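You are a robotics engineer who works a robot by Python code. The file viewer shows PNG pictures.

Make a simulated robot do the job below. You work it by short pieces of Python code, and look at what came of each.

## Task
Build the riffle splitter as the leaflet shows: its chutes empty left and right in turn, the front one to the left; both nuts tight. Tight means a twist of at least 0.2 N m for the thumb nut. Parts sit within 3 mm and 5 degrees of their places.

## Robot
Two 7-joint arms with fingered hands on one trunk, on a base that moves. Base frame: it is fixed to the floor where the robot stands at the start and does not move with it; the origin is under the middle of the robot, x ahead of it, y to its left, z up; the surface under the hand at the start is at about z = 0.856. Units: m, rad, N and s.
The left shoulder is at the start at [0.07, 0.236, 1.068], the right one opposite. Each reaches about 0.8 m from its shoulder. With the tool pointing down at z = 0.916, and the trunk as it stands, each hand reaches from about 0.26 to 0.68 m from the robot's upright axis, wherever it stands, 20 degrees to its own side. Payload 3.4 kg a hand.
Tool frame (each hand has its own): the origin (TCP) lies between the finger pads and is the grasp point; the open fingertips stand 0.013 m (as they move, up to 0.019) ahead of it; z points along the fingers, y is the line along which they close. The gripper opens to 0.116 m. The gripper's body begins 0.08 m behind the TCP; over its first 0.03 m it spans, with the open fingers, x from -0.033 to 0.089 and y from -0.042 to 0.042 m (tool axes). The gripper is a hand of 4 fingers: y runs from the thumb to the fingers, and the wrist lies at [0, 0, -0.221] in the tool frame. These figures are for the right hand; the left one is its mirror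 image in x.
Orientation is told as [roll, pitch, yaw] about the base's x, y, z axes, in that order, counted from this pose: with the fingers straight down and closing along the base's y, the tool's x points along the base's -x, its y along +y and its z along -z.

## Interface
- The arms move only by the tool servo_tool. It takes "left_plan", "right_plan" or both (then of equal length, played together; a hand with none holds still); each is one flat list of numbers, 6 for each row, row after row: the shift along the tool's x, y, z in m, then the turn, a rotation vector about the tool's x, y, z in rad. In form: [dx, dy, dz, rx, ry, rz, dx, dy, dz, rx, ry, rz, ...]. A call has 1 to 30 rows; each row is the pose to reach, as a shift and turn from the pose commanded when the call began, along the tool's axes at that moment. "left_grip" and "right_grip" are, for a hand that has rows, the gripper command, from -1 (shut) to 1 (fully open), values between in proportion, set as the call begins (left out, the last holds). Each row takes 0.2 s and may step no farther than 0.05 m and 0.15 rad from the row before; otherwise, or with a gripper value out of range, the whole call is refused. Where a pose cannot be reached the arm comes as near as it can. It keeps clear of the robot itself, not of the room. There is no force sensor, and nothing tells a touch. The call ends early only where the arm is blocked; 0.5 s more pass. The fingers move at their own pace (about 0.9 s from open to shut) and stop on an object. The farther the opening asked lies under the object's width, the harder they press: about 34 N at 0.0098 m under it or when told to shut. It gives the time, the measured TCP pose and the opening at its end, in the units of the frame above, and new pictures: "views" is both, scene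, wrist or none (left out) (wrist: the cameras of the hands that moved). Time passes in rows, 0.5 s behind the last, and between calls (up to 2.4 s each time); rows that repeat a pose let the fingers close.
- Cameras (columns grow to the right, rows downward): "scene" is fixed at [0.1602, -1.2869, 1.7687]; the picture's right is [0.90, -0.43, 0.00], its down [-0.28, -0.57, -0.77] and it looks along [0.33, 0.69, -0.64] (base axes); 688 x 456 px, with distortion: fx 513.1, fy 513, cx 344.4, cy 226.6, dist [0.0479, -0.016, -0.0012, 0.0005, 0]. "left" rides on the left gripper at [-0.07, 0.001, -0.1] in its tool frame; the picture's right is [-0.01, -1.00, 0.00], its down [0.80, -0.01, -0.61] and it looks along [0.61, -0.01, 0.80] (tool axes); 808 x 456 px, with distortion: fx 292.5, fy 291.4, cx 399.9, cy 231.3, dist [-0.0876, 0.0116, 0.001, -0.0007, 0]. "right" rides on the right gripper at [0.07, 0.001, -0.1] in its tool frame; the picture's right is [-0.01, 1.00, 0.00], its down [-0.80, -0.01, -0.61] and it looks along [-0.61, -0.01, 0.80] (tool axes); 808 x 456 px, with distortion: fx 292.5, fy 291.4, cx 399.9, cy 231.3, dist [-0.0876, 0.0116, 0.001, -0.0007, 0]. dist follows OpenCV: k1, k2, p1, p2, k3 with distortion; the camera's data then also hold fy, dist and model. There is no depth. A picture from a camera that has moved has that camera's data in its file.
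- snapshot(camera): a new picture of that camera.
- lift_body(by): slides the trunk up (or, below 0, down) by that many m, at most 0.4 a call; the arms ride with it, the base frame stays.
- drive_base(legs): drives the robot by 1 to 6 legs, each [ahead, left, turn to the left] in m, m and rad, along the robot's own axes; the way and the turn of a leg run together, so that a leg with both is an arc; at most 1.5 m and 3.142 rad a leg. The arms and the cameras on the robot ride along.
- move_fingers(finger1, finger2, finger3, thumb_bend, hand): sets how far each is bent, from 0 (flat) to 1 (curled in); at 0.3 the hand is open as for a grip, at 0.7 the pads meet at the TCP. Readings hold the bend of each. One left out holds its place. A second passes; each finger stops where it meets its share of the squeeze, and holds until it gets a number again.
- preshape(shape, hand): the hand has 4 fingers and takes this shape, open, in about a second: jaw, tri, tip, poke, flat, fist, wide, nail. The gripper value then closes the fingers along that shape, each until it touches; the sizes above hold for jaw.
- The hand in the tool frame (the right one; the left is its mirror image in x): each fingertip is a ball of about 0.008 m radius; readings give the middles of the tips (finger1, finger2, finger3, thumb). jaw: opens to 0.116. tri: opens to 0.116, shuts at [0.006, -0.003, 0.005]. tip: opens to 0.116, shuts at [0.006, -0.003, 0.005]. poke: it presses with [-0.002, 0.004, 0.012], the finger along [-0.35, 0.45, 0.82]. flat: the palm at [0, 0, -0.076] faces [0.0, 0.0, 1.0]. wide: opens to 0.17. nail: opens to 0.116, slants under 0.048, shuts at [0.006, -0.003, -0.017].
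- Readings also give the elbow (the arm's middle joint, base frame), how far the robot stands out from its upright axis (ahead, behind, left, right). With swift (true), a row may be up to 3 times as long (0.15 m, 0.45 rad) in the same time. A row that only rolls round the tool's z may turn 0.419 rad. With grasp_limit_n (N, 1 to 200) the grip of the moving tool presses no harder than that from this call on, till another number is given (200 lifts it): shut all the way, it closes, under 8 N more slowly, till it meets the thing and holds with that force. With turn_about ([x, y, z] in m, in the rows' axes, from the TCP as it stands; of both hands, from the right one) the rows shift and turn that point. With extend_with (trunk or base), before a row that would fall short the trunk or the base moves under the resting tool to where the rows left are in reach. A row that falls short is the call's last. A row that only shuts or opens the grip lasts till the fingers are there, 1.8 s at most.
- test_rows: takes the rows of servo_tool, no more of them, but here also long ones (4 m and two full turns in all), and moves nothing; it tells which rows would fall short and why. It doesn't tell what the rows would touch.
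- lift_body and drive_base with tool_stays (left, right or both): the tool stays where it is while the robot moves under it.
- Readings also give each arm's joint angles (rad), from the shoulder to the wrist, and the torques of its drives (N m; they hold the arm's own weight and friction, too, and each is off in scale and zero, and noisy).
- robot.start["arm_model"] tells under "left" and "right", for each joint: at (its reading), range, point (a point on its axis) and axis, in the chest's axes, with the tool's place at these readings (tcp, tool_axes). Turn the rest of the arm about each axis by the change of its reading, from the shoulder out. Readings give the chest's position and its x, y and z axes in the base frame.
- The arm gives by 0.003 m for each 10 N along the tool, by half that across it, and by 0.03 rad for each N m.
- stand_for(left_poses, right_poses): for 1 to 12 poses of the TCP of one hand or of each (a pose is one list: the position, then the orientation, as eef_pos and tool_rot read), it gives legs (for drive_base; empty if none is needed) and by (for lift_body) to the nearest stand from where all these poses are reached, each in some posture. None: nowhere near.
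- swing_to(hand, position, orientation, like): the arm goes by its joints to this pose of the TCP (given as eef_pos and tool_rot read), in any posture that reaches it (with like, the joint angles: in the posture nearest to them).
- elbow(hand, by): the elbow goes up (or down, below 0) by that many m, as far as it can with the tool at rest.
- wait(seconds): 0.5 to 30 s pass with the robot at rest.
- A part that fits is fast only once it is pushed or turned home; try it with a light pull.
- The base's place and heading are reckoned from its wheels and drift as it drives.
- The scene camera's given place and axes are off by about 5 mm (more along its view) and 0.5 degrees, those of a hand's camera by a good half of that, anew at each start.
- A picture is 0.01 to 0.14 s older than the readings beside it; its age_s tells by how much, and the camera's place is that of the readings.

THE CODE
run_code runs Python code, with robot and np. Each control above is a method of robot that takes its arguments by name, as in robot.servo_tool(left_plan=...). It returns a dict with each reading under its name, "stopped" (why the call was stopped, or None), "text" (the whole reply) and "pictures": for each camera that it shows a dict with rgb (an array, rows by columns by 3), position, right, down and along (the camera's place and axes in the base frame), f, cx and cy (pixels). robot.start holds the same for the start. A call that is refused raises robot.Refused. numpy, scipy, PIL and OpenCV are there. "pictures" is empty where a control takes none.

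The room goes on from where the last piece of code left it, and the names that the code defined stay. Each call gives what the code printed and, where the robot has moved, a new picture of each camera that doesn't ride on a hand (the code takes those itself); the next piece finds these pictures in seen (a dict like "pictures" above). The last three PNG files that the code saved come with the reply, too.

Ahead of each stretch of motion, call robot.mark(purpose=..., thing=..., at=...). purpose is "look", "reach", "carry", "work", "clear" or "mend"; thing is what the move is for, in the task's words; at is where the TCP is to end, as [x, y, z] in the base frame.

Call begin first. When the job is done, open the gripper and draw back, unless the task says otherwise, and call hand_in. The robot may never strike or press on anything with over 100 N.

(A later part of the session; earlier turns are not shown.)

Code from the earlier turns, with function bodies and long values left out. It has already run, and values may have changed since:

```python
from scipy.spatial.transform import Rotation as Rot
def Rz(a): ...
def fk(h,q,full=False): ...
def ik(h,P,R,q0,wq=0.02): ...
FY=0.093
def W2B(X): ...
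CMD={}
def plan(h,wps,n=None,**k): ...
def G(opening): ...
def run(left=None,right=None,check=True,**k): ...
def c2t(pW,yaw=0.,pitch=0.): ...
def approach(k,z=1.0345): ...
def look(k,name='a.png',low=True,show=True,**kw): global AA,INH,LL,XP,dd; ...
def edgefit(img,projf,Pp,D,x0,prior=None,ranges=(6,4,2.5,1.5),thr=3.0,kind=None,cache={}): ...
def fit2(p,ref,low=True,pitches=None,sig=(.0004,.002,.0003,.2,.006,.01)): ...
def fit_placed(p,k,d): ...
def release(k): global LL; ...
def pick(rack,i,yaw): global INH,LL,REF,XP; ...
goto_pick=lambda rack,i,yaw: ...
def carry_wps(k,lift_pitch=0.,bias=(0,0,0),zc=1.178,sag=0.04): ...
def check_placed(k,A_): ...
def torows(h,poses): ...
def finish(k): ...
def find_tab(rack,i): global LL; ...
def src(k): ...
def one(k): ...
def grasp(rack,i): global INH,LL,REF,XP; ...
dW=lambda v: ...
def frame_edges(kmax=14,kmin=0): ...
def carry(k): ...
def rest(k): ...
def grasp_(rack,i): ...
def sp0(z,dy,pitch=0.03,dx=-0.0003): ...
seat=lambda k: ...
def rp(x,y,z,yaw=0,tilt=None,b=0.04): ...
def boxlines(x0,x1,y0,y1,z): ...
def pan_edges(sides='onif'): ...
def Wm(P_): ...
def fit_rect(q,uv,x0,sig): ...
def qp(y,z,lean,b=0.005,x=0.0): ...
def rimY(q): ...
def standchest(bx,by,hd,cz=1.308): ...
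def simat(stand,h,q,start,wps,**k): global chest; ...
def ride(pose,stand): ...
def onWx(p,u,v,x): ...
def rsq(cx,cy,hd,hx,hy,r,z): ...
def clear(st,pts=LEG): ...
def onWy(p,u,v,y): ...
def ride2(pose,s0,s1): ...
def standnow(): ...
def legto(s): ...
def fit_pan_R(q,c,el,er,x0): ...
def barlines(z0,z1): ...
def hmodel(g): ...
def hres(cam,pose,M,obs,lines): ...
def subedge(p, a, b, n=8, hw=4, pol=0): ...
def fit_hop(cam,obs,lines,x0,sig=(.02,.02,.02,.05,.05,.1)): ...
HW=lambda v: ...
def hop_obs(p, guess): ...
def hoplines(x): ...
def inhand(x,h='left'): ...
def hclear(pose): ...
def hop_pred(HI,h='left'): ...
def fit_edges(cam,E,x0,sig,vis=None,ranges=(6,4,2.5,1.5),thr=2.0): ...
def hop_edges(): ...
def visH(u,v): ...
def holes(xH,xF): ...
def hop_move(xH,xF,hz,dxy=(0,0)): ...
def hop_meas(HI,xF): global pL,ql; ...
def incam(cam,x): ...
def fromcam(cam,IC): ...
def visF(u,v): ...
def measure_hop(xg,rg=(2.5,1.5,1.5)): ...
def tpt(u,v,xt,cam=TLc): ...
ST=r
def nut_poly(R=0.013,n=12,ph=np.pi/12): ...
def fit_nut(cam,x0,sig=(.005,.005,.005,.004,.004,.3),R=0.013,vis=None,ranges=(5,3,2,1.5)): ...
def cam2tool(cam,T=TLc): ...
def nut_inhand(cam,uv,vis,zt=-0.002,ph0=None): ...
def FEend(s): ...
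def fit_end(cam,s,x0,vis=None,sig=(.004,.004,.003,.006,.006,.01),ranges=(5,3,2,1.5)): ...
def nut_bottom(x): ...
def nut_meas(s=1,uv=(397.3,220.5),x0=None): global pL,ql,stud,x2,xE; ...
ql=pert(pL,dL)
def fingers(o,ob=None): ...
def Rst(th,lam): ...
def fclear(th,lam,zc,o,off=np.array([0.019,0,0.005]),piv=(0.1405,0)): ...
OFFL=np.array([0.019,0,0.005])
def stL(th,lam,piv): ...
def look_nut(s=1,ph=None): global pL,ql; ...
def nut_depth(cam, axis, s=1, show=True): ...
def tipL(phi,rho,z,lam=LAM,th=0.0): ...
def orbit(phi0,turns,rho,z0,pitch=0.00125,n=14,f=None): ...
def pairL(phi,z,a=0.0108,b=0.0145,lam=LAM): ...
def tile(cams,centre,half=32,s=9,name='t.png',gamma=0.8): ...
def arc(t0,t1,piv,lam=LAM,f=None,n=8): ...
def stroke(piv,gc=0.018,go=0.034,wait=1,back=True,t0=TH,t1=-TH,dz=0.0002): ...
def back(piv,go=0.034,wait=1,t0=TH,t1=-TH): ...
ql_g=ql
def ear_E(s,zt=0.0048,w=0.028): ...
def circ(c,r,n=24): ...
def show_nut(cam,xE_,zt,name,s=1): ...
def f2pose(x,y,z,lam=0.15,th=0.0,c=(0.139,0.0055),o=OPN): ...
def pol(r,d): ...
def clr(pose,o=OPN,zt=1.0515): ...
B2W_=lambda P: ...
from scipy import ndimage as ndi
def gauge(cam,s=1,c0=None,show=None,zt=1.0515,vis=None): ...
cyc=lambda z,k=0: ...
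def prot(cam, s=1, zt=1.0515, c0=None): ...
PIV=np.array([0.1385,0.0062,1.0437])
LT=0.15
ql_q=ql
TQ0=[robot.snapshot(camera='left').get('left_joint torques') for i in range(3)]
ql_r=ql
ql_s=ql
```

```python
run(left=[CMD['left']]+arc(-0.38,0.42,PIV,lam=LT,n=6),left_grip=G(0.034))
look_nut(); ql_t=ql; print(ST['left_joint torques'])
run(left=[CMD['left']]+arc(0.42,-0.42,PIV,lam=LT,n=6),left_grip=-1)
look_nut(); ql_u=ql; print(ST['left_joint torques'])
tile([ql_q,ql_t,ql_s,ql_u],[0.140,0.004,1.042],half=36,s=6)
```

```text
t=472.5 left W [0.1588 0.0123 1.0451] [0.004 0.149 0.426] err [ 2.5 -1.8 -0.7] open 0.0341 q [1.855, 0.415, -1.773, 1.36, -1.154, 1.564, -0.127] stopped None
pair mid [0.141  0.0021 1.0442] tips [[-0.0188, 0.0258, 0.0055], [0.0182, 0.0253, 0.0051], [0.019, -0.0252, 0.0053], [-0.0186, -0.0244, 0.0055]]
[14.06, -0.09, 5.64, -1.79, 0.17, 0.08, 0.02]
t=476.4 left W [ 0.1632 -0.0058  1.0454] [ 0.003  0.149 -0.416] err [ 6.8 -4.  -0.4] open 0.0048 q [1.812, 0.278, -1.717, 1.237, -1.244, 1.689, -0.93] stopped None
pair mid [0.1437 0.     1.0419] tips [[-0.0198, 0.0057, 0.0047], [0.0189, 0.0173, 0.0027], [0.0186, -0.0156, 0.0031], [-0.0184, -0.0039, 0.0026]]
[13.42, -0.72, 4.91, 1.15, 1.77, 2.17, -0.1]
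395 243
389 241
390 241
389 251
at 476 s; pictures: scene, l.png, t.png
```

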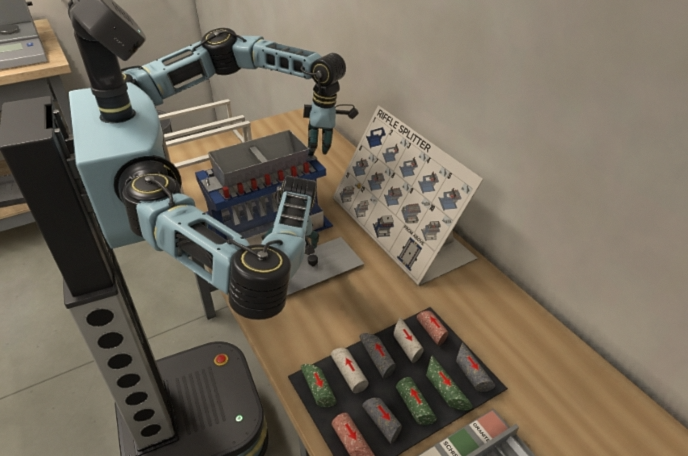

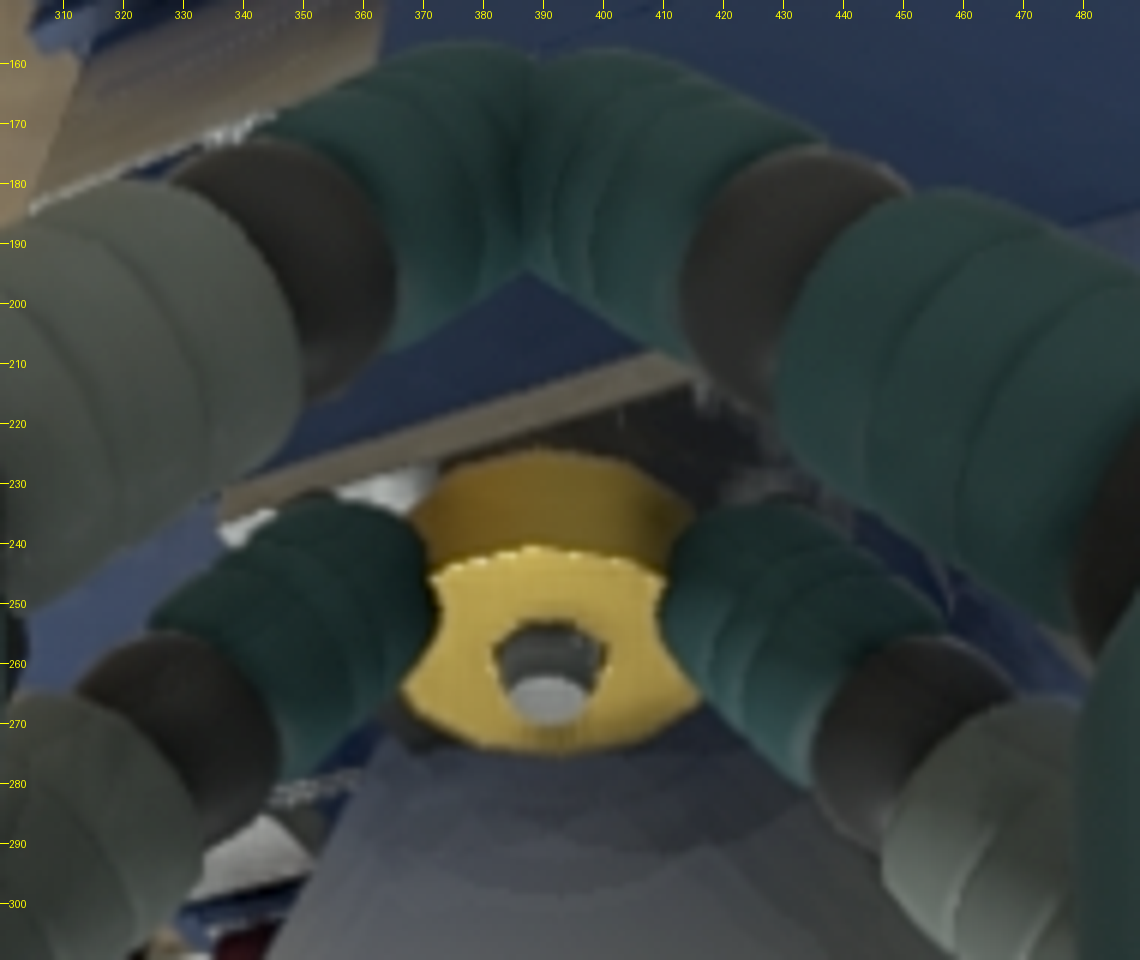

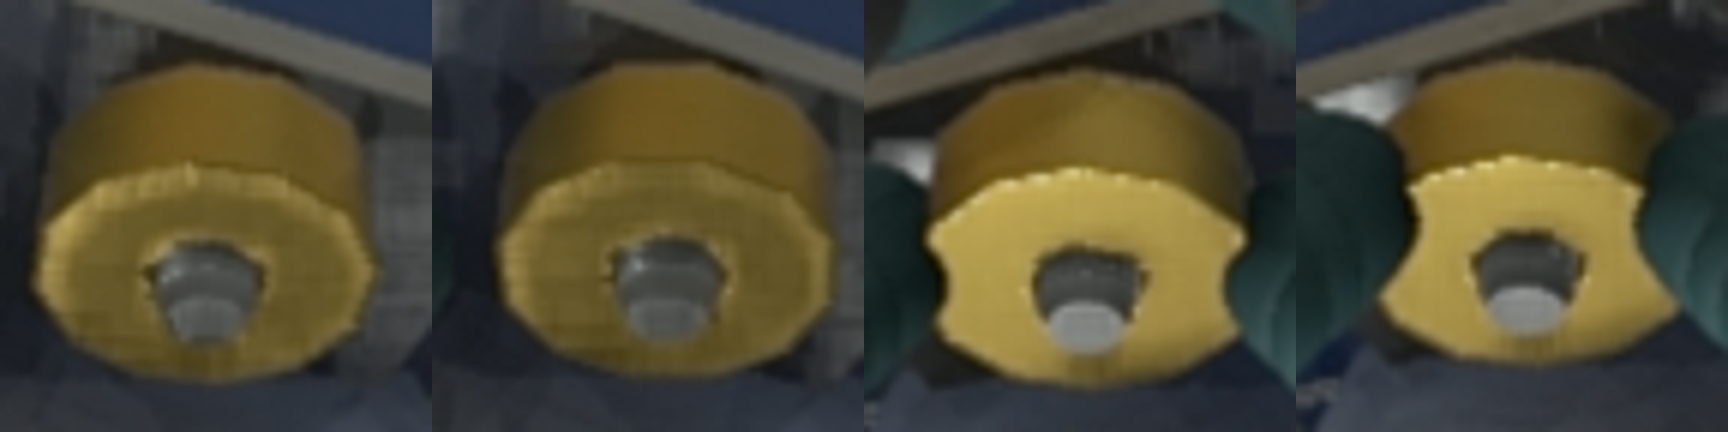

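```python
AM=robot.start['arm_model']
print(AM['left'].keys() if isinstance(AM['left'],dict) else type(AM['left']))
print({k:(v if k!='joints' else v[-3:]) for k,v in AM['left'].items()})
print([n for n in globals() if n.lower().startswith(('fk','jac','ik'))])
```

```text
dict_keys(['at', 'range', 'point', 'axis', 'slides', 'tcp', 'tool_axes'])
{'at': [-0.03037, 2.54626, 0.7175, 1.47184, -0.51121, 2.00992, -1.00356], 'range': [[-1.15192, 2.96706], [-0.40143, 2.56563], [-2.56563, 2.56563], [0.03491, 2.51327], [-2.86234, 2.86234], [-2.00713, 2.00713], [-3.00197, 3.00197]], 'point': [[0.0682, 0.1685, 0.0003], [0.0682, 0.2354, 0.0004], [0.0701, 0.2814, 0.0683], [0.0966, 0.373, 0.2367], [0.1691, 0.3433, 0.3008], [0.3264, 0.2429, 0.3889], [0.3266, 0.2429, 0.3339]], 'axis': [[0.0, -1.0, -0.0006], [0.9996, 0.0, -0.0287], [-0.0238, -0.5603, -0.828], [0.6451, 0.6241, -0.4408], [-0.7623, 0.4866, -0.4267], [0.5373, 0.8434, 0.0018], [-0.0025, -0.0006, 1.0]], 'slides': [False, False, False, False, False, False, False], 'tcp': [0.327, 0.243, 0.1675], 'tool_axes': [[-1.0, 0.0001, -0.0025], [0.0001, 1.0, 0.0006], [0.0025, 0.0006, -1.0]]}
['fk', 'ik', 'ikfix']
at 476 s; pictures: none, as the robot has not moved
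```

```python
def chain(h,q):
    M=AM[h]; R=np.eye(3); t=np.zeros(3); ax=[];pt=[]
    for i in range(7):
        a=R@np.array(M['axis'][i]); p=R@np.array(M['point'][i])+t; ax.append(a); pt.append(p)
        Ri=Rot.from_rotvec(a/np.linalg.norm(a)*(q[i]-M['at'][i])).as_matrix(); R=Ri@R; t=Ri@(t-p)+p
    return np.array(ax),np.array(pt),R@np.array(M['tcp'])+t,R@np.array(M['tool_axes']).T
def twist(h,q,dtau,off):
    ax,pt,tcp,Rt=chain(h,q); c=tcp+Rt@np.array(off)
    A=np.array([[np.cross(c-pt[i],Rt[:,0])@ax[i],np.cross(c-pt[i],Rt[:,1])@ax[i],ax[i][2]] for i in(4,5,6)])
    return np.linalg.solve(A,dtau).round(3)
free=np.array([0.1,-0.03,0.02])
print('r',twist('left',[1.827,0.34,-1.745,1.283,-1.19,1.635,-0.534],np.array([0.27,0.1,-0.06])-free,OFFL))
print('s',twist('left',[1.813,0.288,-1.724,1.25,-1.236,1.682,-0.885],np.array([0.01,-0.05,-0.2])-free,OFFL))
print('u',twist('left',ST['left_joint angles'],np.array([1.77,2.17,-0.1])-free,OFFL+[0.004,0,0]))
print('roll',twist('left',[1.813,0.291,-1.726,1.216,-1.199,1.653,-0.55],np.array([0.4,-0.93,0.05])-free,[0.023,0.0115,0.005]))
print('roll0',twist('left',[1.82,0.316,-1.724,1.264,-1.196,1.646,-0.524],np.array([-0.1,-0.59,-0.03])-free,[0.016,0.0115,0.005]))
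```

```text
r [ 0.922  0.072 -0.079]
s [-0.385  0.199 -0.218]
u [12.195 -0.174 -0.125]
roll [-0.935 -4.125 -0.055]
roll0 [-2.019 -1.725 -0.055]
at 476 s; pictures: none, as the robot has not moved
```

```python
PIV=np.array([0.1372,0.0062,1.0432])
run(left=[CMD['left']]+arc(-0.42,0.42,PIV,lam=LT,n=6),left_grip=G(0.034))
look_nut(); ql_v=ql; print(ST['left_joint torques'])
QQ=[ql_v]
def rd(h='left',off=OFFL,fr=None):
    tq=np.array(ST[h+'_joint torques'][4:]); r=twist(h,ST[h+'_joint angles'],tq-(free if fr is None else fr),off); print('tq',tq,'Fx,Fy,T',r); return r
run(left=[CMD['left']]+arc(0.42,0.0,PIV,lam=LT,n=3),left_grip=G(0.009))
rd(); look_nut(); QQ.append(ql)
run(left=arc(0.0,-0.42,PIV,lam=LT,n=3))
rd(); look_nut(); QQ.append(ql)
tile(QQ,[0.140,0.004,1.042],half=36,s=7)
```

```text
t=478.9 left W [0.1569 0.0121 1.0461] [0.002 0.146 0.426] err [ 1.8 -2.1  0.8] open 0.0343 q [1.855, 0.422, -1.773, 1.374, -1.155, 1.559, -0.119] stopped None
pair mid [0.1383 0.0026 1.0439] tips [[-0.0189, 0.0248, 0.005], [0.019, 0.025, 0.0054], [0.0194, -0.0262, 0.004], [-0.0192, -0.0242, 0.0047]]
[13.72, 0.46, 5.56, -1.74, 0.16, 0.0, 0.04]
t=480.8 left W [0.1582 0.0051 1.0439] [0.001 0.145 0.005] err [ 1.5 -1.1 -1.4] open 0.0144 q [1.827, 0.344, -1.74, 1.292, -1.196, 1.634, -0.531] stopped None
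tq [ 0.35 -0.43 -0.09] Fx,Fy,T [ 0.034 -2.162 -0.153]
pair mid [0.1389 0.0027 1.0418] tips [[-0.0191, 0.0037, -0.0003], [0.0188, 0.0167, 0.0042], [0.0192, -0.0168, 0.0037], [-0.019, -0.0049, 0.0013]]
t=482.0 left W [ 0.155  -0.0013  1.0447] [ 0.006  0.154 -0.417] err [-0.   0.5 -0.6] open 0.0142 q [1.808, 0.283, -1.717, 1.25, -1.241, 1.695, -0.927] stopped None
tq [-1.06 -1.61 -0.1 ] Fx,Fy,T [-8.719 -0.087 -0.123]
pair mid [0.1355 0.0047 1.0425] tips [[-0.0191, 0.0037, -0.0003], [0.0193, 0.0182, 0.005], [0.0192, -0.0168, 0.0037], [-0.019, -0.0049, 0.0013]]
392 239
391 243
391 237
at 482 s; pictures: scene, l.png, t.png
```

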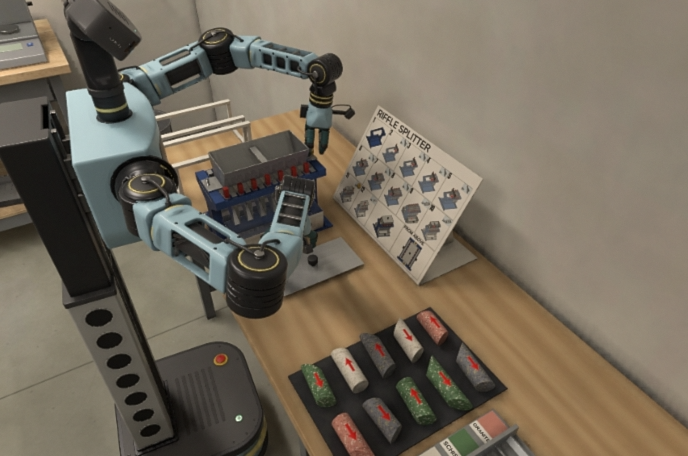

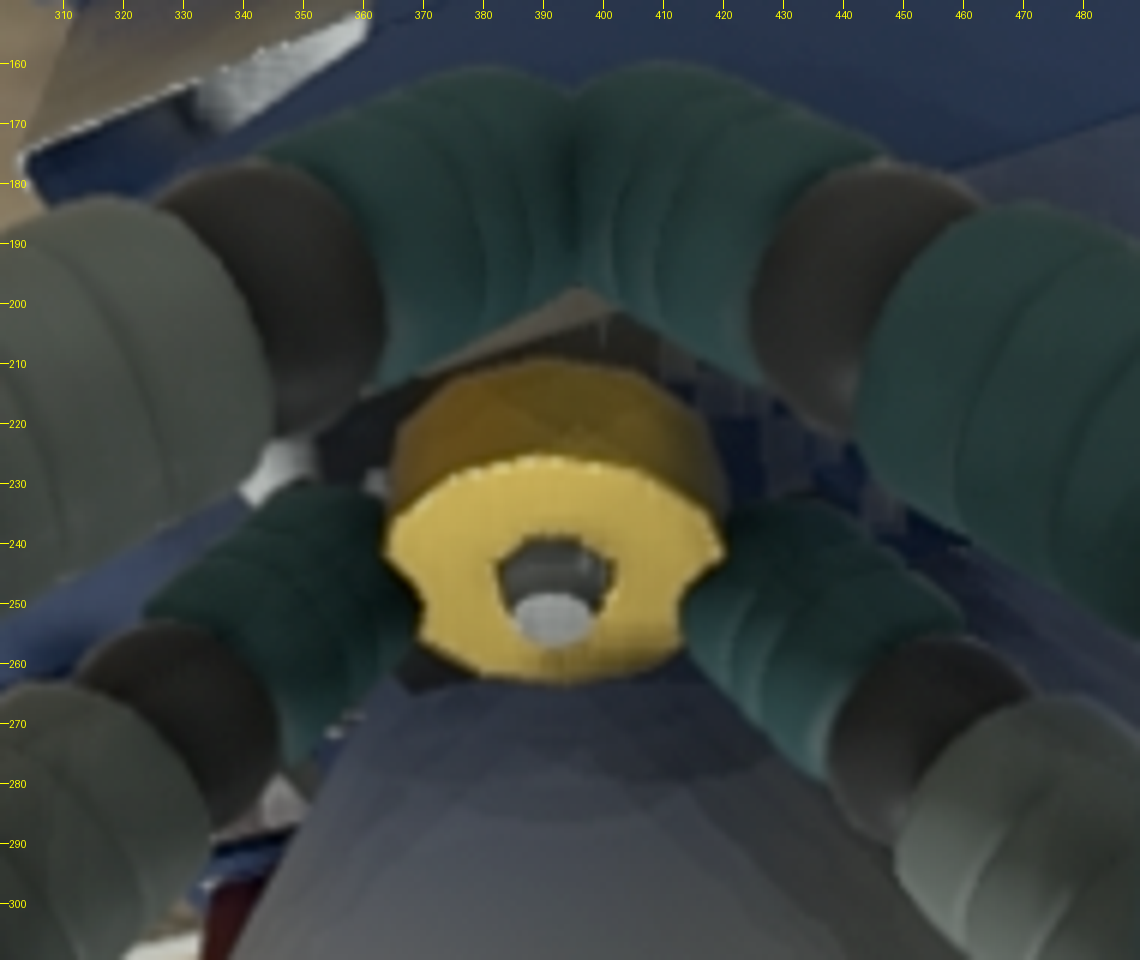

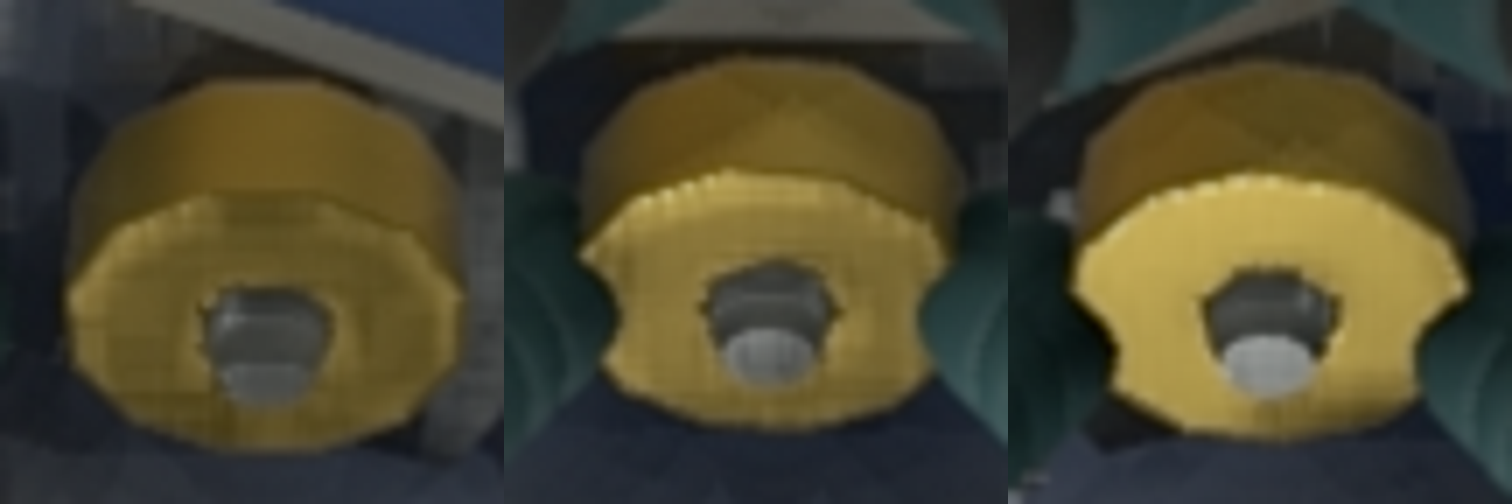

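```python
for i in range(3):
    ST=robot.wait(seconds=0.5); rd(); print(ST['left_joint angles'][-1],ST['left_bend'])
```

```text
tq [-1.02 -1.73 -0.11] Fx,Fy,T [-9.04  -0.528 -0.142]
-0.93 [0.73, 0.63, 0.64, 0.68]
tq [-1.06 -1.75 -0.11] Fx,Fy,T [-9.217 -0.437 -0.14 ]
-0.93 [0.73, 0.63, 0.64, 0.68]
tq [-1.06 -1.78 -0.12] Fx,Fy,T [-9.327 -0.52  -0.152]
-0.93 [0.73, 0.63, 0.64, 0.68]
at 484 s; pictures: scene
```

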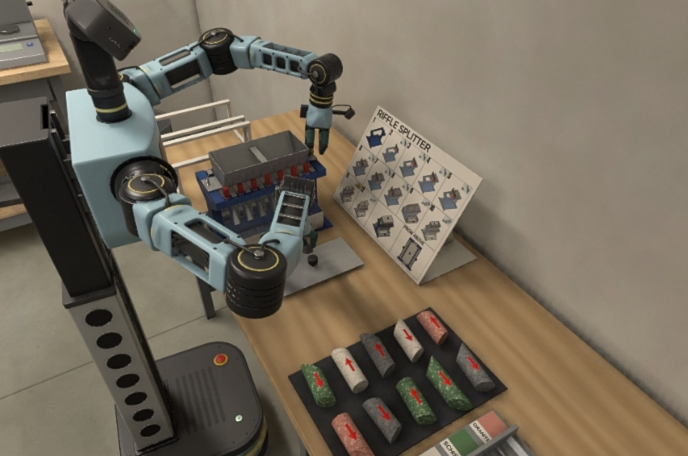

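```python
print(ST['text']); print(robot.start['text'][:3000])
print([m for m in dir(robot) if not m.startswith('_')])
```

```text
time: 483.5
left_eef_pos: [0.5928, -0.1611, 1.0446]
left_tool_rot: [0.005, 0.155, -0.325]
left_opening: 0.0141
left_shape: jaw
left_bend: [0.73, 0.63, 0.64, 0.68]
left_fingertips: [[-0.0191, 0.0037, -0.0003], [0.0193, 0.0182, 0.005], [0.0192, -0.0168, 0.0037], [-0.0187, -0.0067, 0.0011]]
left_joint angles: [1.808, 0.281, -1.717, 1.246, -1.241, 1.695, -0.93]
left_joint torques: [15.17, 0.31, 6.35, -2.92, -1.06, -1.78, -0.12]
left_elbow: [0.4264, 0.0592, 1.2599]
right_eef_pos: [0.4299, -0.3755, 0.9299]
right_tool_rot: [-0.002, -0.348, 1.663]
right_opening: 0.1005
right_shape: jaw
right_bend: [0.35, 0.36, 0.36, 0.35]
right_fingertips: [[0.0191, 0.0585, 0.0046], [-0.0188, 0.0571, 0.0052], [-0.0184, -0.0563, 0.0054], [0.017, -0.0582, 0.0048]]
right_joint angles: [1.494, 1.213, -1.714, 2.313, -1.536, 1.14, 0.949]
right_joint torques: [6.76, 0.44, 5.44, 0.82, 0.16, -0.13, -0.04]
right_elbow: [0.2758, -0.7048, 1.1863]
trunk travel left (down, up): [-0.704, 0.236]
robot x, y, heading: [0.0884, -0.2209, -0.012]
stands out: [0.613, 0.263, 0.354, 0.546]
chest position: [0.0915, -0.2212, 1.1986]
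chest axes: [[0.9999, -0.0128, -0.0005], [0.0128, 0.9999, -0.0001], [0.0005, 0.0001, 1.0]]
time: 0.0
left_eef_pos: [0.3315, 0.2439, 1.2342]
left_tool_rot: [0.001, 0.0, 0.001]
left_opening: 0.1159
left_shape: jaw
left_bend: [0.3, 0.3, 0.3, 0.3]
left_fingertips: [[-0.0189, 0.0661, 0.0041], [0.0198, 0.066, 0.0053], [0.019, -0.066, 0.0044], [-0.019, -0.0662, 0.0058]]
left_joint angles: [-0.03, 2.546, 0.717, 1.471, -0.511, 2.011, -1.004]
left_joint torques: [5.09, 3.24, 2.6, -4.06, 0.0, -0.03, 0.02]
left_elbow: [0.0994, 0.374, 1.3041]
right_eef_pos: [0.344, -0.0609, 1.2394]
right_tool_rot: [0.001, 0.0, -0.002]
right_opening: 0.1157
right_shape: jaw
right_bend: [0.3, 0.3, 0.3, 0.3]
right_fingertips: [[0.0192, 0.065, 0.0058], [-0.018, 0.0665, 0.0049], [-0.0185, -0.0657, 0.0055], [0.0195, -0.0656, 0.0054]]
right_joint angles: [2.686, 0.271, -1.808, 1.211, -0.565, 2.011, 2.618]
right_joint torques: [6.97, 1.51, 3.11, -3.68, 0.05, 0.07, -0.05]
right_elbow: [0.1963, -0.2812, 1.3092]
trunk travel left (down, up): [-0.575, 0.365]
robot x, y, heading: [-0.0005, -0.0019, 0.001]
stands out: [0.427, 0.263, 0.452, 0.354]
chest position: [0.0015, 0.0003, 1.0694]
chest axes: [[1.0, 0.0, -0.0017], [0.0, 1.0, -0.0006], [0.0017, 0.0006, 1.0]]
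['Refused', 'start']
at 484 s; pictures: none, as the robot has not moved
```

```python
PIV=np.array([0.1380,0.0060,1.0432])
run(left=[CMD['left']]+arc(-0.42,0.30,PIV,lam=LT,n=5),left_grip=G(0.034),grasp_limit_n=200)
look_nut(); ql_w=ql; rd()
ST=robot.move_fingers(finger2=0.85,finger3=0.85,hand='left'); print(ST['left_bend'],ST['left_opening'],ST['stopped']); rd()
look_nut(); ql_x=ql
```

```text
t=485.9 left W [0.1576 0.0101 1.0435] [0.002 0.147 0.309] err [ 0.9 -1.6 -1.8] open 0.0343 q [1.847, 0.396, -1.765, 1.34, -1.164, 1.583, -0.241] stopped None
pair mid [0.1392 0.0022 1.0414] tips [[-0.0186, 0.025, 0.0044], [0.0187, 0.0252, 0.0052], [0.0193, -0.0255, 0.0042], [-0.0184, -0.0252, 0.0044]]
tq [0.14 0.08 0.04] Fx,Fy,T [0.289 0.447 0.029]
[0.59, 0.63, 0.63, 0.58] 0.0347 None
tq [ 0.07 -0.16  0.07] Fx,Fy,T [-0.266 -0.5    0.041]
pair mid [0.1389 0.0027 1.0412] tips [[-0.0186, 0.025, 0.0044], [0.0194, 0.0194, 0.0042], [0.0185, -0.0178, 0.004], [-0.0184, -0.0252, 0.0044]]
at 487 s; pictures: scene, l.png
```

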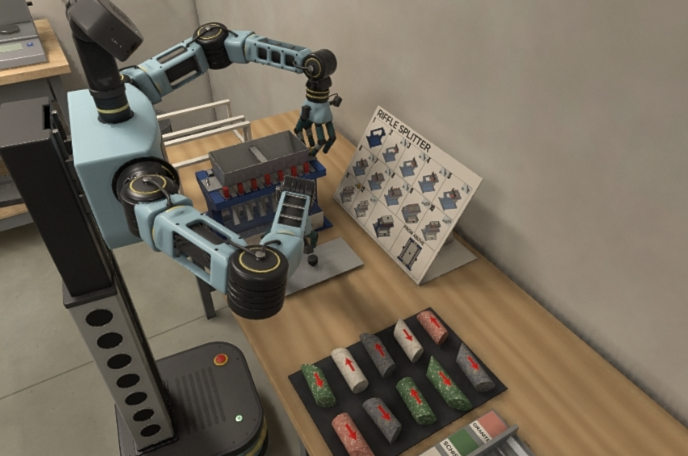

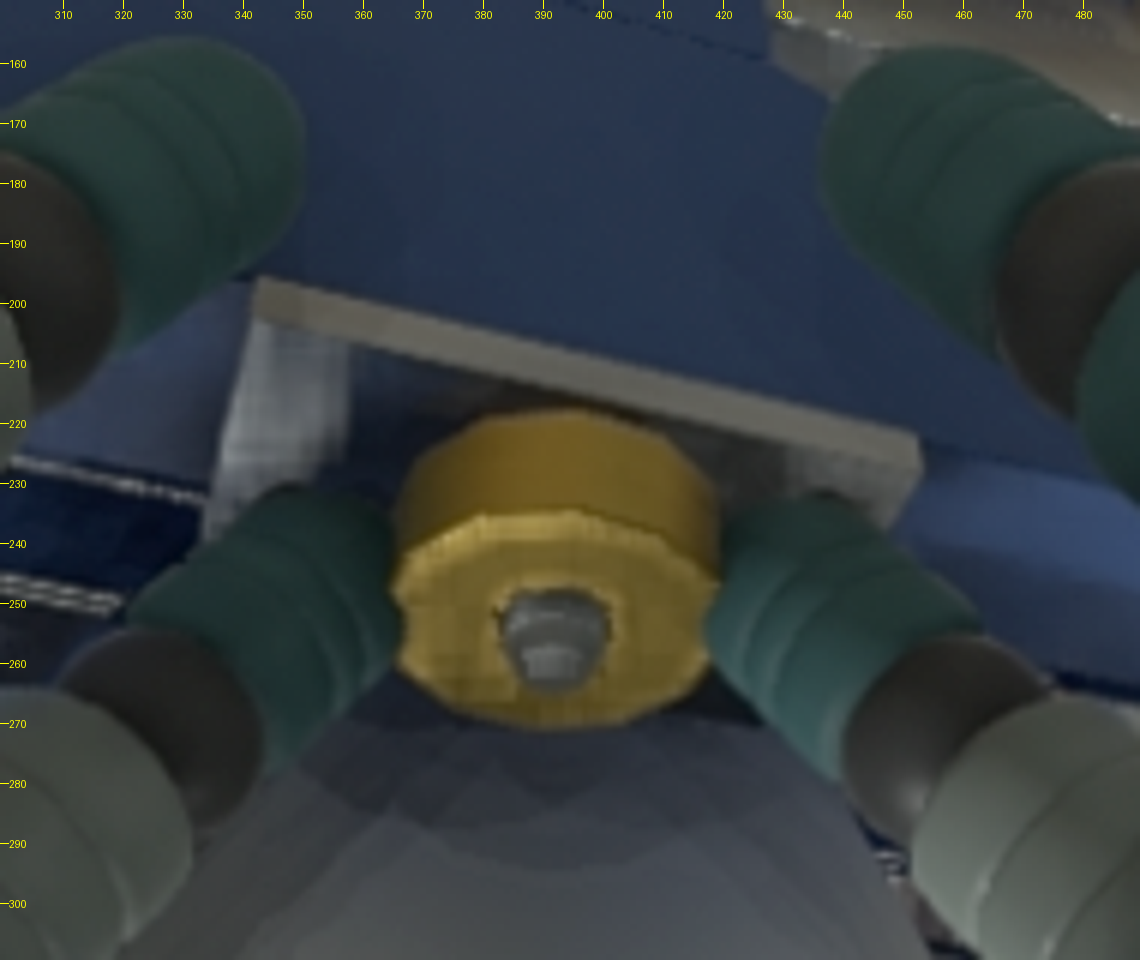

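```python
ST=robot.wait(seconds=1.0); print(ST['left_bend'],ST['left_opening'],ST['stopped']); rd()
look_nut(); ql_y=ql
def gapx(c):
    # visible width of the nut's top between the pads (px): smaller = deeper press
    A=c['avg']; Yn=((A[...,0]+A[...,1])/2-A[...,2])/(A.sum(2)/3+5); m=Yn[215:280,350:435]>0.45
    lab,n=ndi.label(m); k=ndi.binary_fill_holes(lab==np.bincount(lab[m]).argmax())
    w=[(np.where(r)[0].max()-np.where(r)[0].min()+1) if r.any() else 0 for r in k]; return w[28:48]
for nm,c in(('g .018',ql_g),('r .012',ql_r),('s .012',ql_s),('v .009',QQ[1]),('x mf',ql_x),('y mf',ql_y)): print(nm,[int(v) for v in gapx(c)])
```

```text
[0.59, 0.63, 0.63, 0.58] 0.0347 None
tq [ 0.07 -0.22  0.1 ] Fx,Fy,T [-0.329 -0.741  0.067]
pair mid [0.1389 0.0026 1.0413] tips [[-0.0186, 0.025, 0.0044], [0.0194, 0.0194, 0.0042], [0.0185, -0.0178, 0.004], [-0.0184, -0.0252, 0.0044]]
g .018 [52, 53, 54, 56, 56, 56, 56, 56, 56, 55, 56, 55, 54, 54, 54, 54, 54, 53, 52, 51]
r .012 [53, 54, 53, 52, 51, 50, 48, 46, 46, 46, 46, 46, 46, 46, 47, 47, 49, 49, 48, 46]
s .012 [56, 56, 56, 55, 53, 51, 51, 49, 49, 48, 48, 48, 49, 48, 49, 49, 49, 49, 49, 47]
v .009 [53, 53, 51, 49, 48, 47, 45, 44, 43, 43, 43, 44, 44, 44, 45, 45, 46, 46, 45, 40]
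x mf [54, 55, 55, 55, 54, 54, 54, 52, 51, 50, 50, 49, 49, 50, 50, 50, 51, 51, 51, 50]
y mf [53, 55, 55, 55, 54, 54, 53, 52, 51, 50, 50, 49, 49, 50, 50, 50, 50, 51, 51, 50]
at 488 s; pictures: scene, l.png
```

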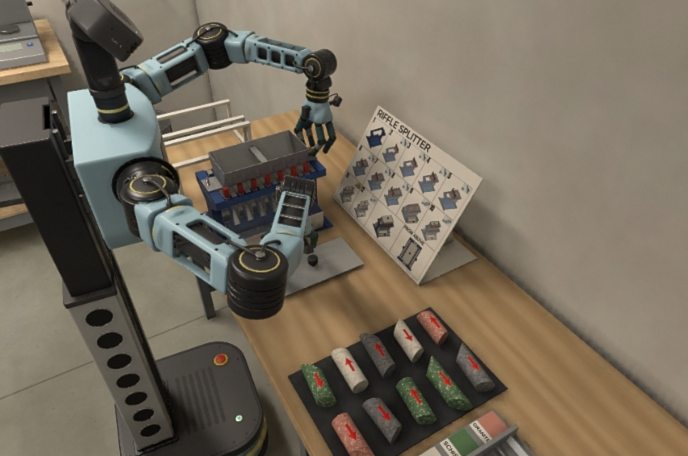

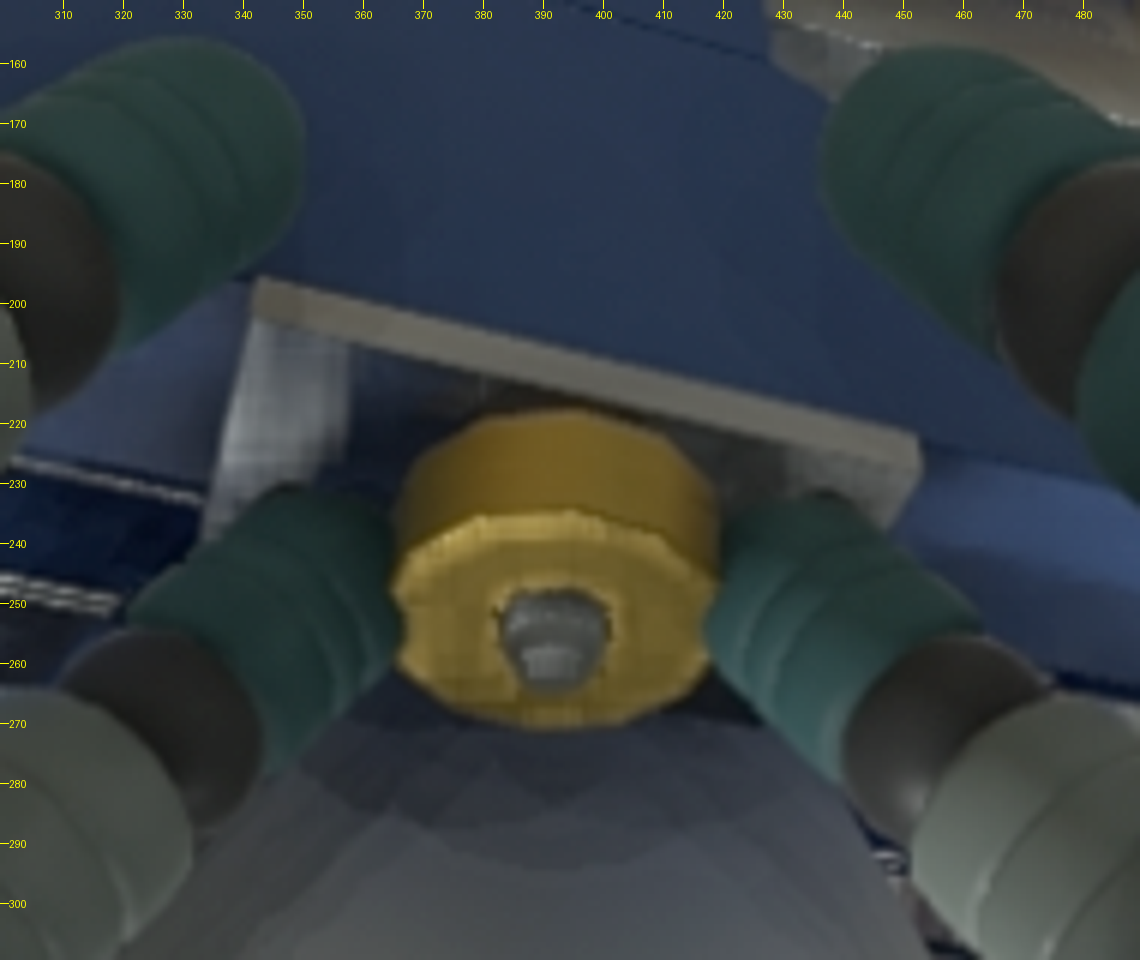

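```python
free=np.array([0.12,0.0,0.02])
run(left=[CMD['left']],left_grip=-1,quiet=True); rd(); look_nut(); print(gapx(ql)[6:14])
th=0.30; QQ=[ql]; pv=PIV.copy()
for i in range(6):
    th-=0.11
    run(left=[stL(th,LT,pv)[:2]],quiet=True); print(round(th,2),end=' '); r=rd(); look_nut(); QQ.append(ql)
    pv[:2]-=np.clip(r[0],-8,8)*0.00015*np.array([np.cos(th),np.sin(th)])
    if abs(r[0])>14: break
tile([QQ[0],QQ[len(QQ)//2],QQ[-1]],[0.140,0.004,1.042],half=36,s=7)
```

```text
tq [ 0.19 -0.25  0.23] Fx,Fy,T [ 0.037 -1.031  0.192]
pair mid [0.1395 0.0029 1.0414] tips [[-0.0187, 0.0052, 0.0047], [0.0194, 0.0174, 0.0038], [0.0186, -0.0168, 0.0031], [-0.0197, -0.0036, 0.002]]
[np.int64(50), np.int64(48), np.int64(48), np.int64(46), np.int64(46), np.int64(46), np.int64(44), np.int64(46)]
0.19 tq [ 0.26 -0.02 -0.07] Fx,Fy,T [ 0.539 -0.352 -0.098]
pair mid [0.1397 0.0036 1.0428] tips [[-0.0187, 0.0052, 0.0047], [0.0187, 0.0174, 0.0036], [0.0186, -0.0168, 0.0031], [-0.0197, -0.0036, 0.002]]
0.08 tq [ 0.3  -0.24 -0.15] Fx,Fy,T [ 0.208 -1.413 -0.199]
pair mid [0.1399 0.0031 1.0409] tips [[-0.0187, 0.0052, 0.0047], [0.0187, 0.0174, 0.0036], [0.0186, -0.0168, 0.0031], [-0.0197, -0.0036, 0.002]]
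-0.03 tq [ 0.07 -0.29 -0.26] Fx,Fy,T [-0.94  -1.113 -0.304]
pair mid [0.1389 0.0033 1.0408] tips [[-0.0187, 0.0052, 0.0047], [0.0187, 0.0174, 0.0036], [0.0186, -0.0168, 0.0031], [-0.0197, -0.0036, 0.002]]
-0.14 tq [ 0.21  0.   -0.42] Fx,Fy,T [ 0.193 -0.432 -0.453]
pair mid [0.1407 0.0042 1.0414] tips [[-0.0187, 0.0052, 0.0047], [0.0196, 0.018, 0.0036], [0.0186, -0.0168, 0.0031], [-0.0197, -0.0036, 0.002]]
-0.25 tq [ 0.25 -0.05 -0.52] Fx,Fy,T [ 0.102 -0.75  -0.56 ]
pair mid [0.1401 0.0014 1.0422] tips [[-0.0187, 0.0052, 0.0047], [0.0196, 0.018, 0.0036], [0.0186, -0.0168, 0.0031], [-0.0197, -0.0036, 0.002]]
-0.36 tq [ 1.88  2.05 -0.04] Fx,Fy,T [11.949 -0.172 -0.064]
pair mid [0.1434 0.0012 1.0411] tips [[-0.0187, 0.0052, 0.0047], [0.0191, 0.0161, 0.0034], [0.0191, -0.0151, 0.003], [-0.0197, -0.0036, 0.002]]
392 244
392 245
390 251
at 501 s; pictures: scene, l.png, t.png
```

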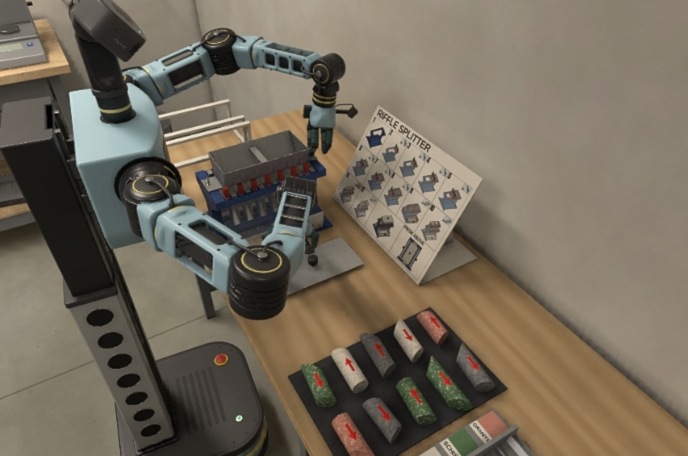

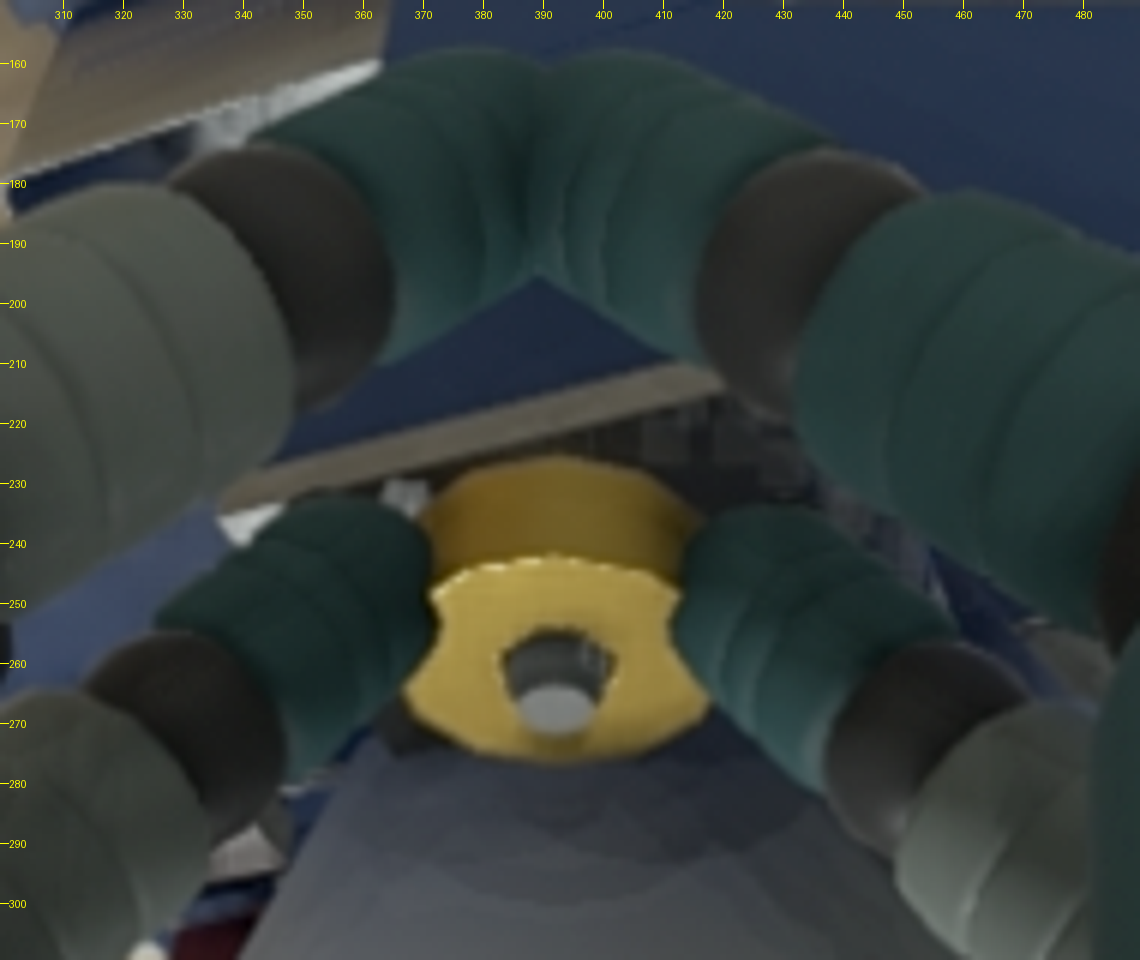

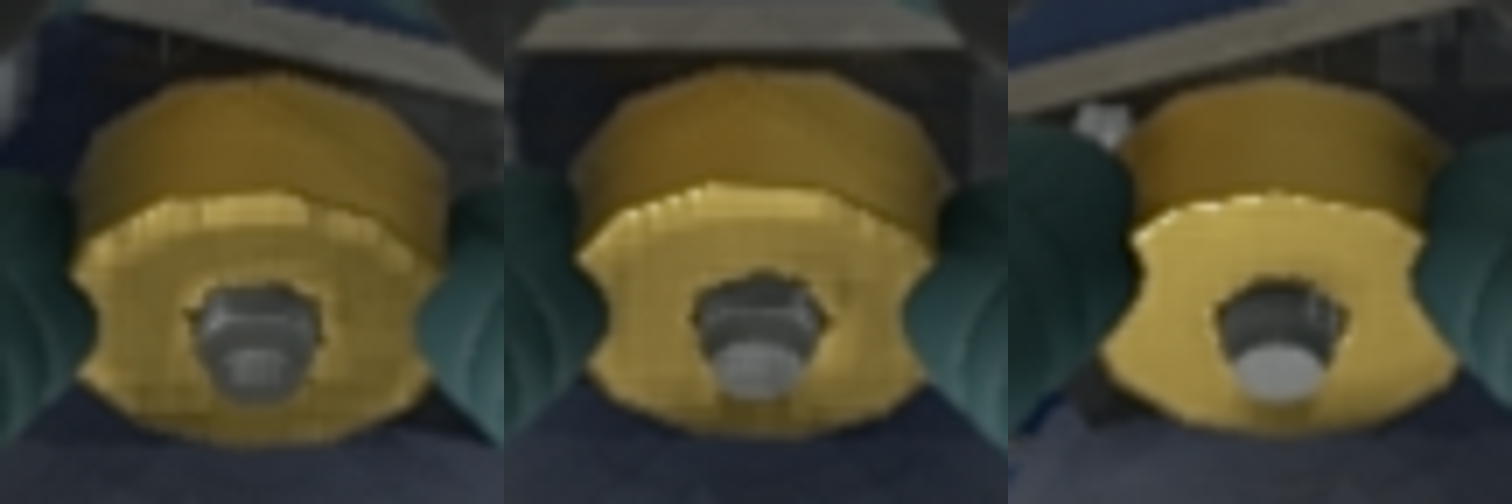

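```python
import itertools
def ikat(stand,h,pose,q0,n=6):
    c,A=standchest(*stand); P_=A.T@(pose[0]-c); R_=A.T@pose[1]; q=np.array(q0,float)
    for k in range(n): q,e1,e2=ik(h,P_,R_,q,0.05)
    return q,e1,e2,fk(h,q,True)[2]
qR=np.array(ST['right_joint angles'])
near=lambda th,lam=-0.15,z=1.044:(W2B([-0.1405,0.003,z])-Rz(FY)@Rst(th,lam)@np.array([-0.019,0,0.005]),Rz(FY)@Rst(th,lam))
for cz in (1.2,1.3,1.38):
  for bx,by,hd in [(-0.47,-0.014,-0.105),(-0.52,-0.014,-0.105),(-0.47,0.1,-0.105),(-0.52,0.1,0),(-0.52,0.2,0),(-0.56,0.1,0),(-0.47,0.1,-0.4)]:
    st=(bx,by,hd,cz); q0=qR.copy(); q0[6]=2.5
    q,e1,e2,pts=ikat(st,'right',near(0),q0)
    q2,f1,f2,_=ikat(st,'right',rp(-0.128,-0.259,0.865,0.3),q0)
    print(st,q.round(2),round(e1,3),round(e2,3),'elb',pts[3].round(2),'| pick',q2.round(2),round(f1,3))
```

```text
(-0.47, -0.014, -0.105, 1.2) [ 2.63 -0.04 -2.06  2.02 -0.74  0.88  2.97] 0.0 0.0 elb [ 0.21 -0.2   0.23] | pick [ 1.47  1.06 -1.86  2.18 -1.83  1.29  2.32] 0.0
(-0.52, -0.014, -0.105, 1.2) [ 2.4   0.03 -2.03  1.87 -0.95  1.03  2.97] 0.0 0.0 elb [ 0.26 -0.22  0.19] | pick [ 1.49  0.94 -1.84  1.97 -1.75  1.28  2.23] 0.0
(-0.47, 0.1, -0.105, 1.2) [ 2.57  0.43 -2.15  2.32 -1.03  0.98  2.97] 0.0 0.0 elb [ 0.22 -0.33  0.21] | pick [ 1.46  1.37 -1.83  2.09 -1.78  1.27  1.92] 0.0
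(-0.52, 0.1, 0, 1.2) [ 2.44  0.58 -2.15  2.25 -1.17  1.12  2.97] 0.0 0.0 elb [ 0.24 -0.37  0.17] | pick [ 1.45  1.4  -1.81  1.99 -1.74  1.26  1.89] 0.0
(-0.52, 0.2, 0, 1.2) [ 1.82  1.14 -1.57  2.38 -1.48  1.6   2.81] 0.0 0.0 elb [ 0.2  -0.47  0.03] | pick [ 1.44  1.52 -1.78  1.78 -1.65  1.24  1.54] 0.0
(-0.56, 0.1, 0, 1.2) [ 1.86  0.7  -1.65  2.11 -1.47  1.53  2.97] 0.0 0.0 elb [ 0.29 -0.39  0.06] | pick [ 1.47  1.27 -1.81  1.82 -1.68  1.26  1.84] 0.0
(-0.47, 0.1, -0.4, 1.2) [ 1.86  0.28 -1.58  2.06 -1.43  1.47  2.96] 0.0 0.0 elb [ 0.33 -0.28  0.08] | pick [ 1.5   0.84 -1.83  1.8  -1.69  1.28  1.85] 0.0
(-0.47, -0.014, -0.105, 1.3) [ 0.86  0.13 -1.21  2.06 -2.3   1.98  2.97] 0.013 0.097 elb [ 0.28 -0.25 -0.17] | pick [ 1.29  0.93 -1.97  1.97 -2.01  1.09  2.35] 0.0
(-0.52, -0.014, -0.105, 1.3) [ 0.96  0.08 -1.21  1.89 -2.27  1.98  2.97] 0.0 0.003 elb [ 0.3  -0.23 -0.15] | pick [ 1.31  0.83 -1.93  1.78 -1.89  1.08  2.23] 0.0
(-0.47, 0.1, -0.105, 1.3) [ 0.86  0.52 -1.12  2.35 -2.16  1.98  2.97] 0.002 0.017 elb [ 0.27 -0.35 -0.15] | pick [ 1.3   1.2  -1.96  1.89 -1.9   1.    1.97] 0.0
(-0.52, 0.1, 0, 1.3) [ 0.95  0.65 -1.12  2.27 -2.08  1.88  2.97] 0.0 0.0 elb [ 0.27 -0.38 -0.13] | pick [ 1.3   1.24 -1.94  1.79 -1.83  0.99  1.91] 0.0
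(-0.52, 0.2, 0, 1.3) [ 1.59  1.15 -1.73  2.4  -1.81  1.42  2.84] 0.0 0.0 elb [ 0.21 -0.47 -0.  ] | pick [ 1.28  1.35 -1.91  1.58 -1.66  0.95  1.54] 0.0
(-0.56, 0.1, 0, 1.3) [ 1.34  0.7  -1.46  2.13 -1.89  1.61  2.97] 0.0 0.0 elb [ 0.29 -0.39 -0.05] | pick [ 1.3   1.12 -1.91  1.62 -1.74  1.    1.84] 0.0
(-0.47, 0.1, -0.4, 1.3) [ 1.41  0.27 -1.57  2.08 -1.87  1.59  2.97] 0.0 0.0 elb [ 0.34 -0.28 -0.04] | pick [ 1.33  0.73 -1.92  1.6  -1.79  1.07  1.84] 0.0
(-0.47, -0.014, -0.105, 1.38) [ 0.7   0.13 -1.31  1.97 -2.53  1.92  2.97] 0.0 0.0 elb [ 0.25 -0.24 -0.21] | pick [ 1.13  0.8  -2.01  1.73 -2.09  0.92  2.34] 0.0
(-0.52, -0.014, -0.105, 1.38) [ 0.92  0.14 -1.38  1.81 -2.34  1.76  2.97] 0.0 0.0 elb [ 0.29 -0.25 -0.16] | pick [ 1.16  0.69 -1.97  1.53 -1.94  0.92  2.2 ] 0.0
(-0.47, 0.1, -0.105, 1.38) [ 0.83  0.6  -1.35  2.26 -2.33  1.75  2.97] 0.0 0.0 elb [ 0.25 -0.37 -0.16] | pick [ 1.15  1.03 -2.02  1.65 -1.94  0.81  1.98] 0.0
(-0.52, 0.1, 0, 1.38) [ 0.94  0.71 -1.37  2.19 -2.23  1.64  2.97] 0.0 0.0 elb [ 0.25 -0.39 -0.13] | pick [ 1.15  1.06 -1.99  1.54 -1.83  0.79  1.91] 0.0
(-0.52, 0.2, 0, 1.38) [ 1.41  1.1  -1.84  2.31 -2.06  1.28  2.88] 0.0 0.0 elb [ 0.21 -0.47 -0.03] | pick [ 1.08  1.15 -1.92  1.33 -1.59  0.75  1.49] 0.0
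(-0.56, 0.1, 0, 1.38) [ 1.23  0.69 -1.6   2.05 -2.06  1.45  2.97] 0.0 0.0 elb [ 0.28 -0.39 -0.08] | pick [ 1.14  0.96 -1.93  1.37 -1.72  0.83  1.79] 0.0
(-0.47, 0.1, -0.4, 1.38) [ 1.31  0.27 -1.75  2.01 -2.05  1.44  2.97] 0.0 0.0 elb [ 0.33 -0.28 -0.07] | pick [ 1.17  0.59 -1.96  1.35 -1.82  0.92  1.78] 0.0
at 501 s; pictures: none, as the robot has not moved
```

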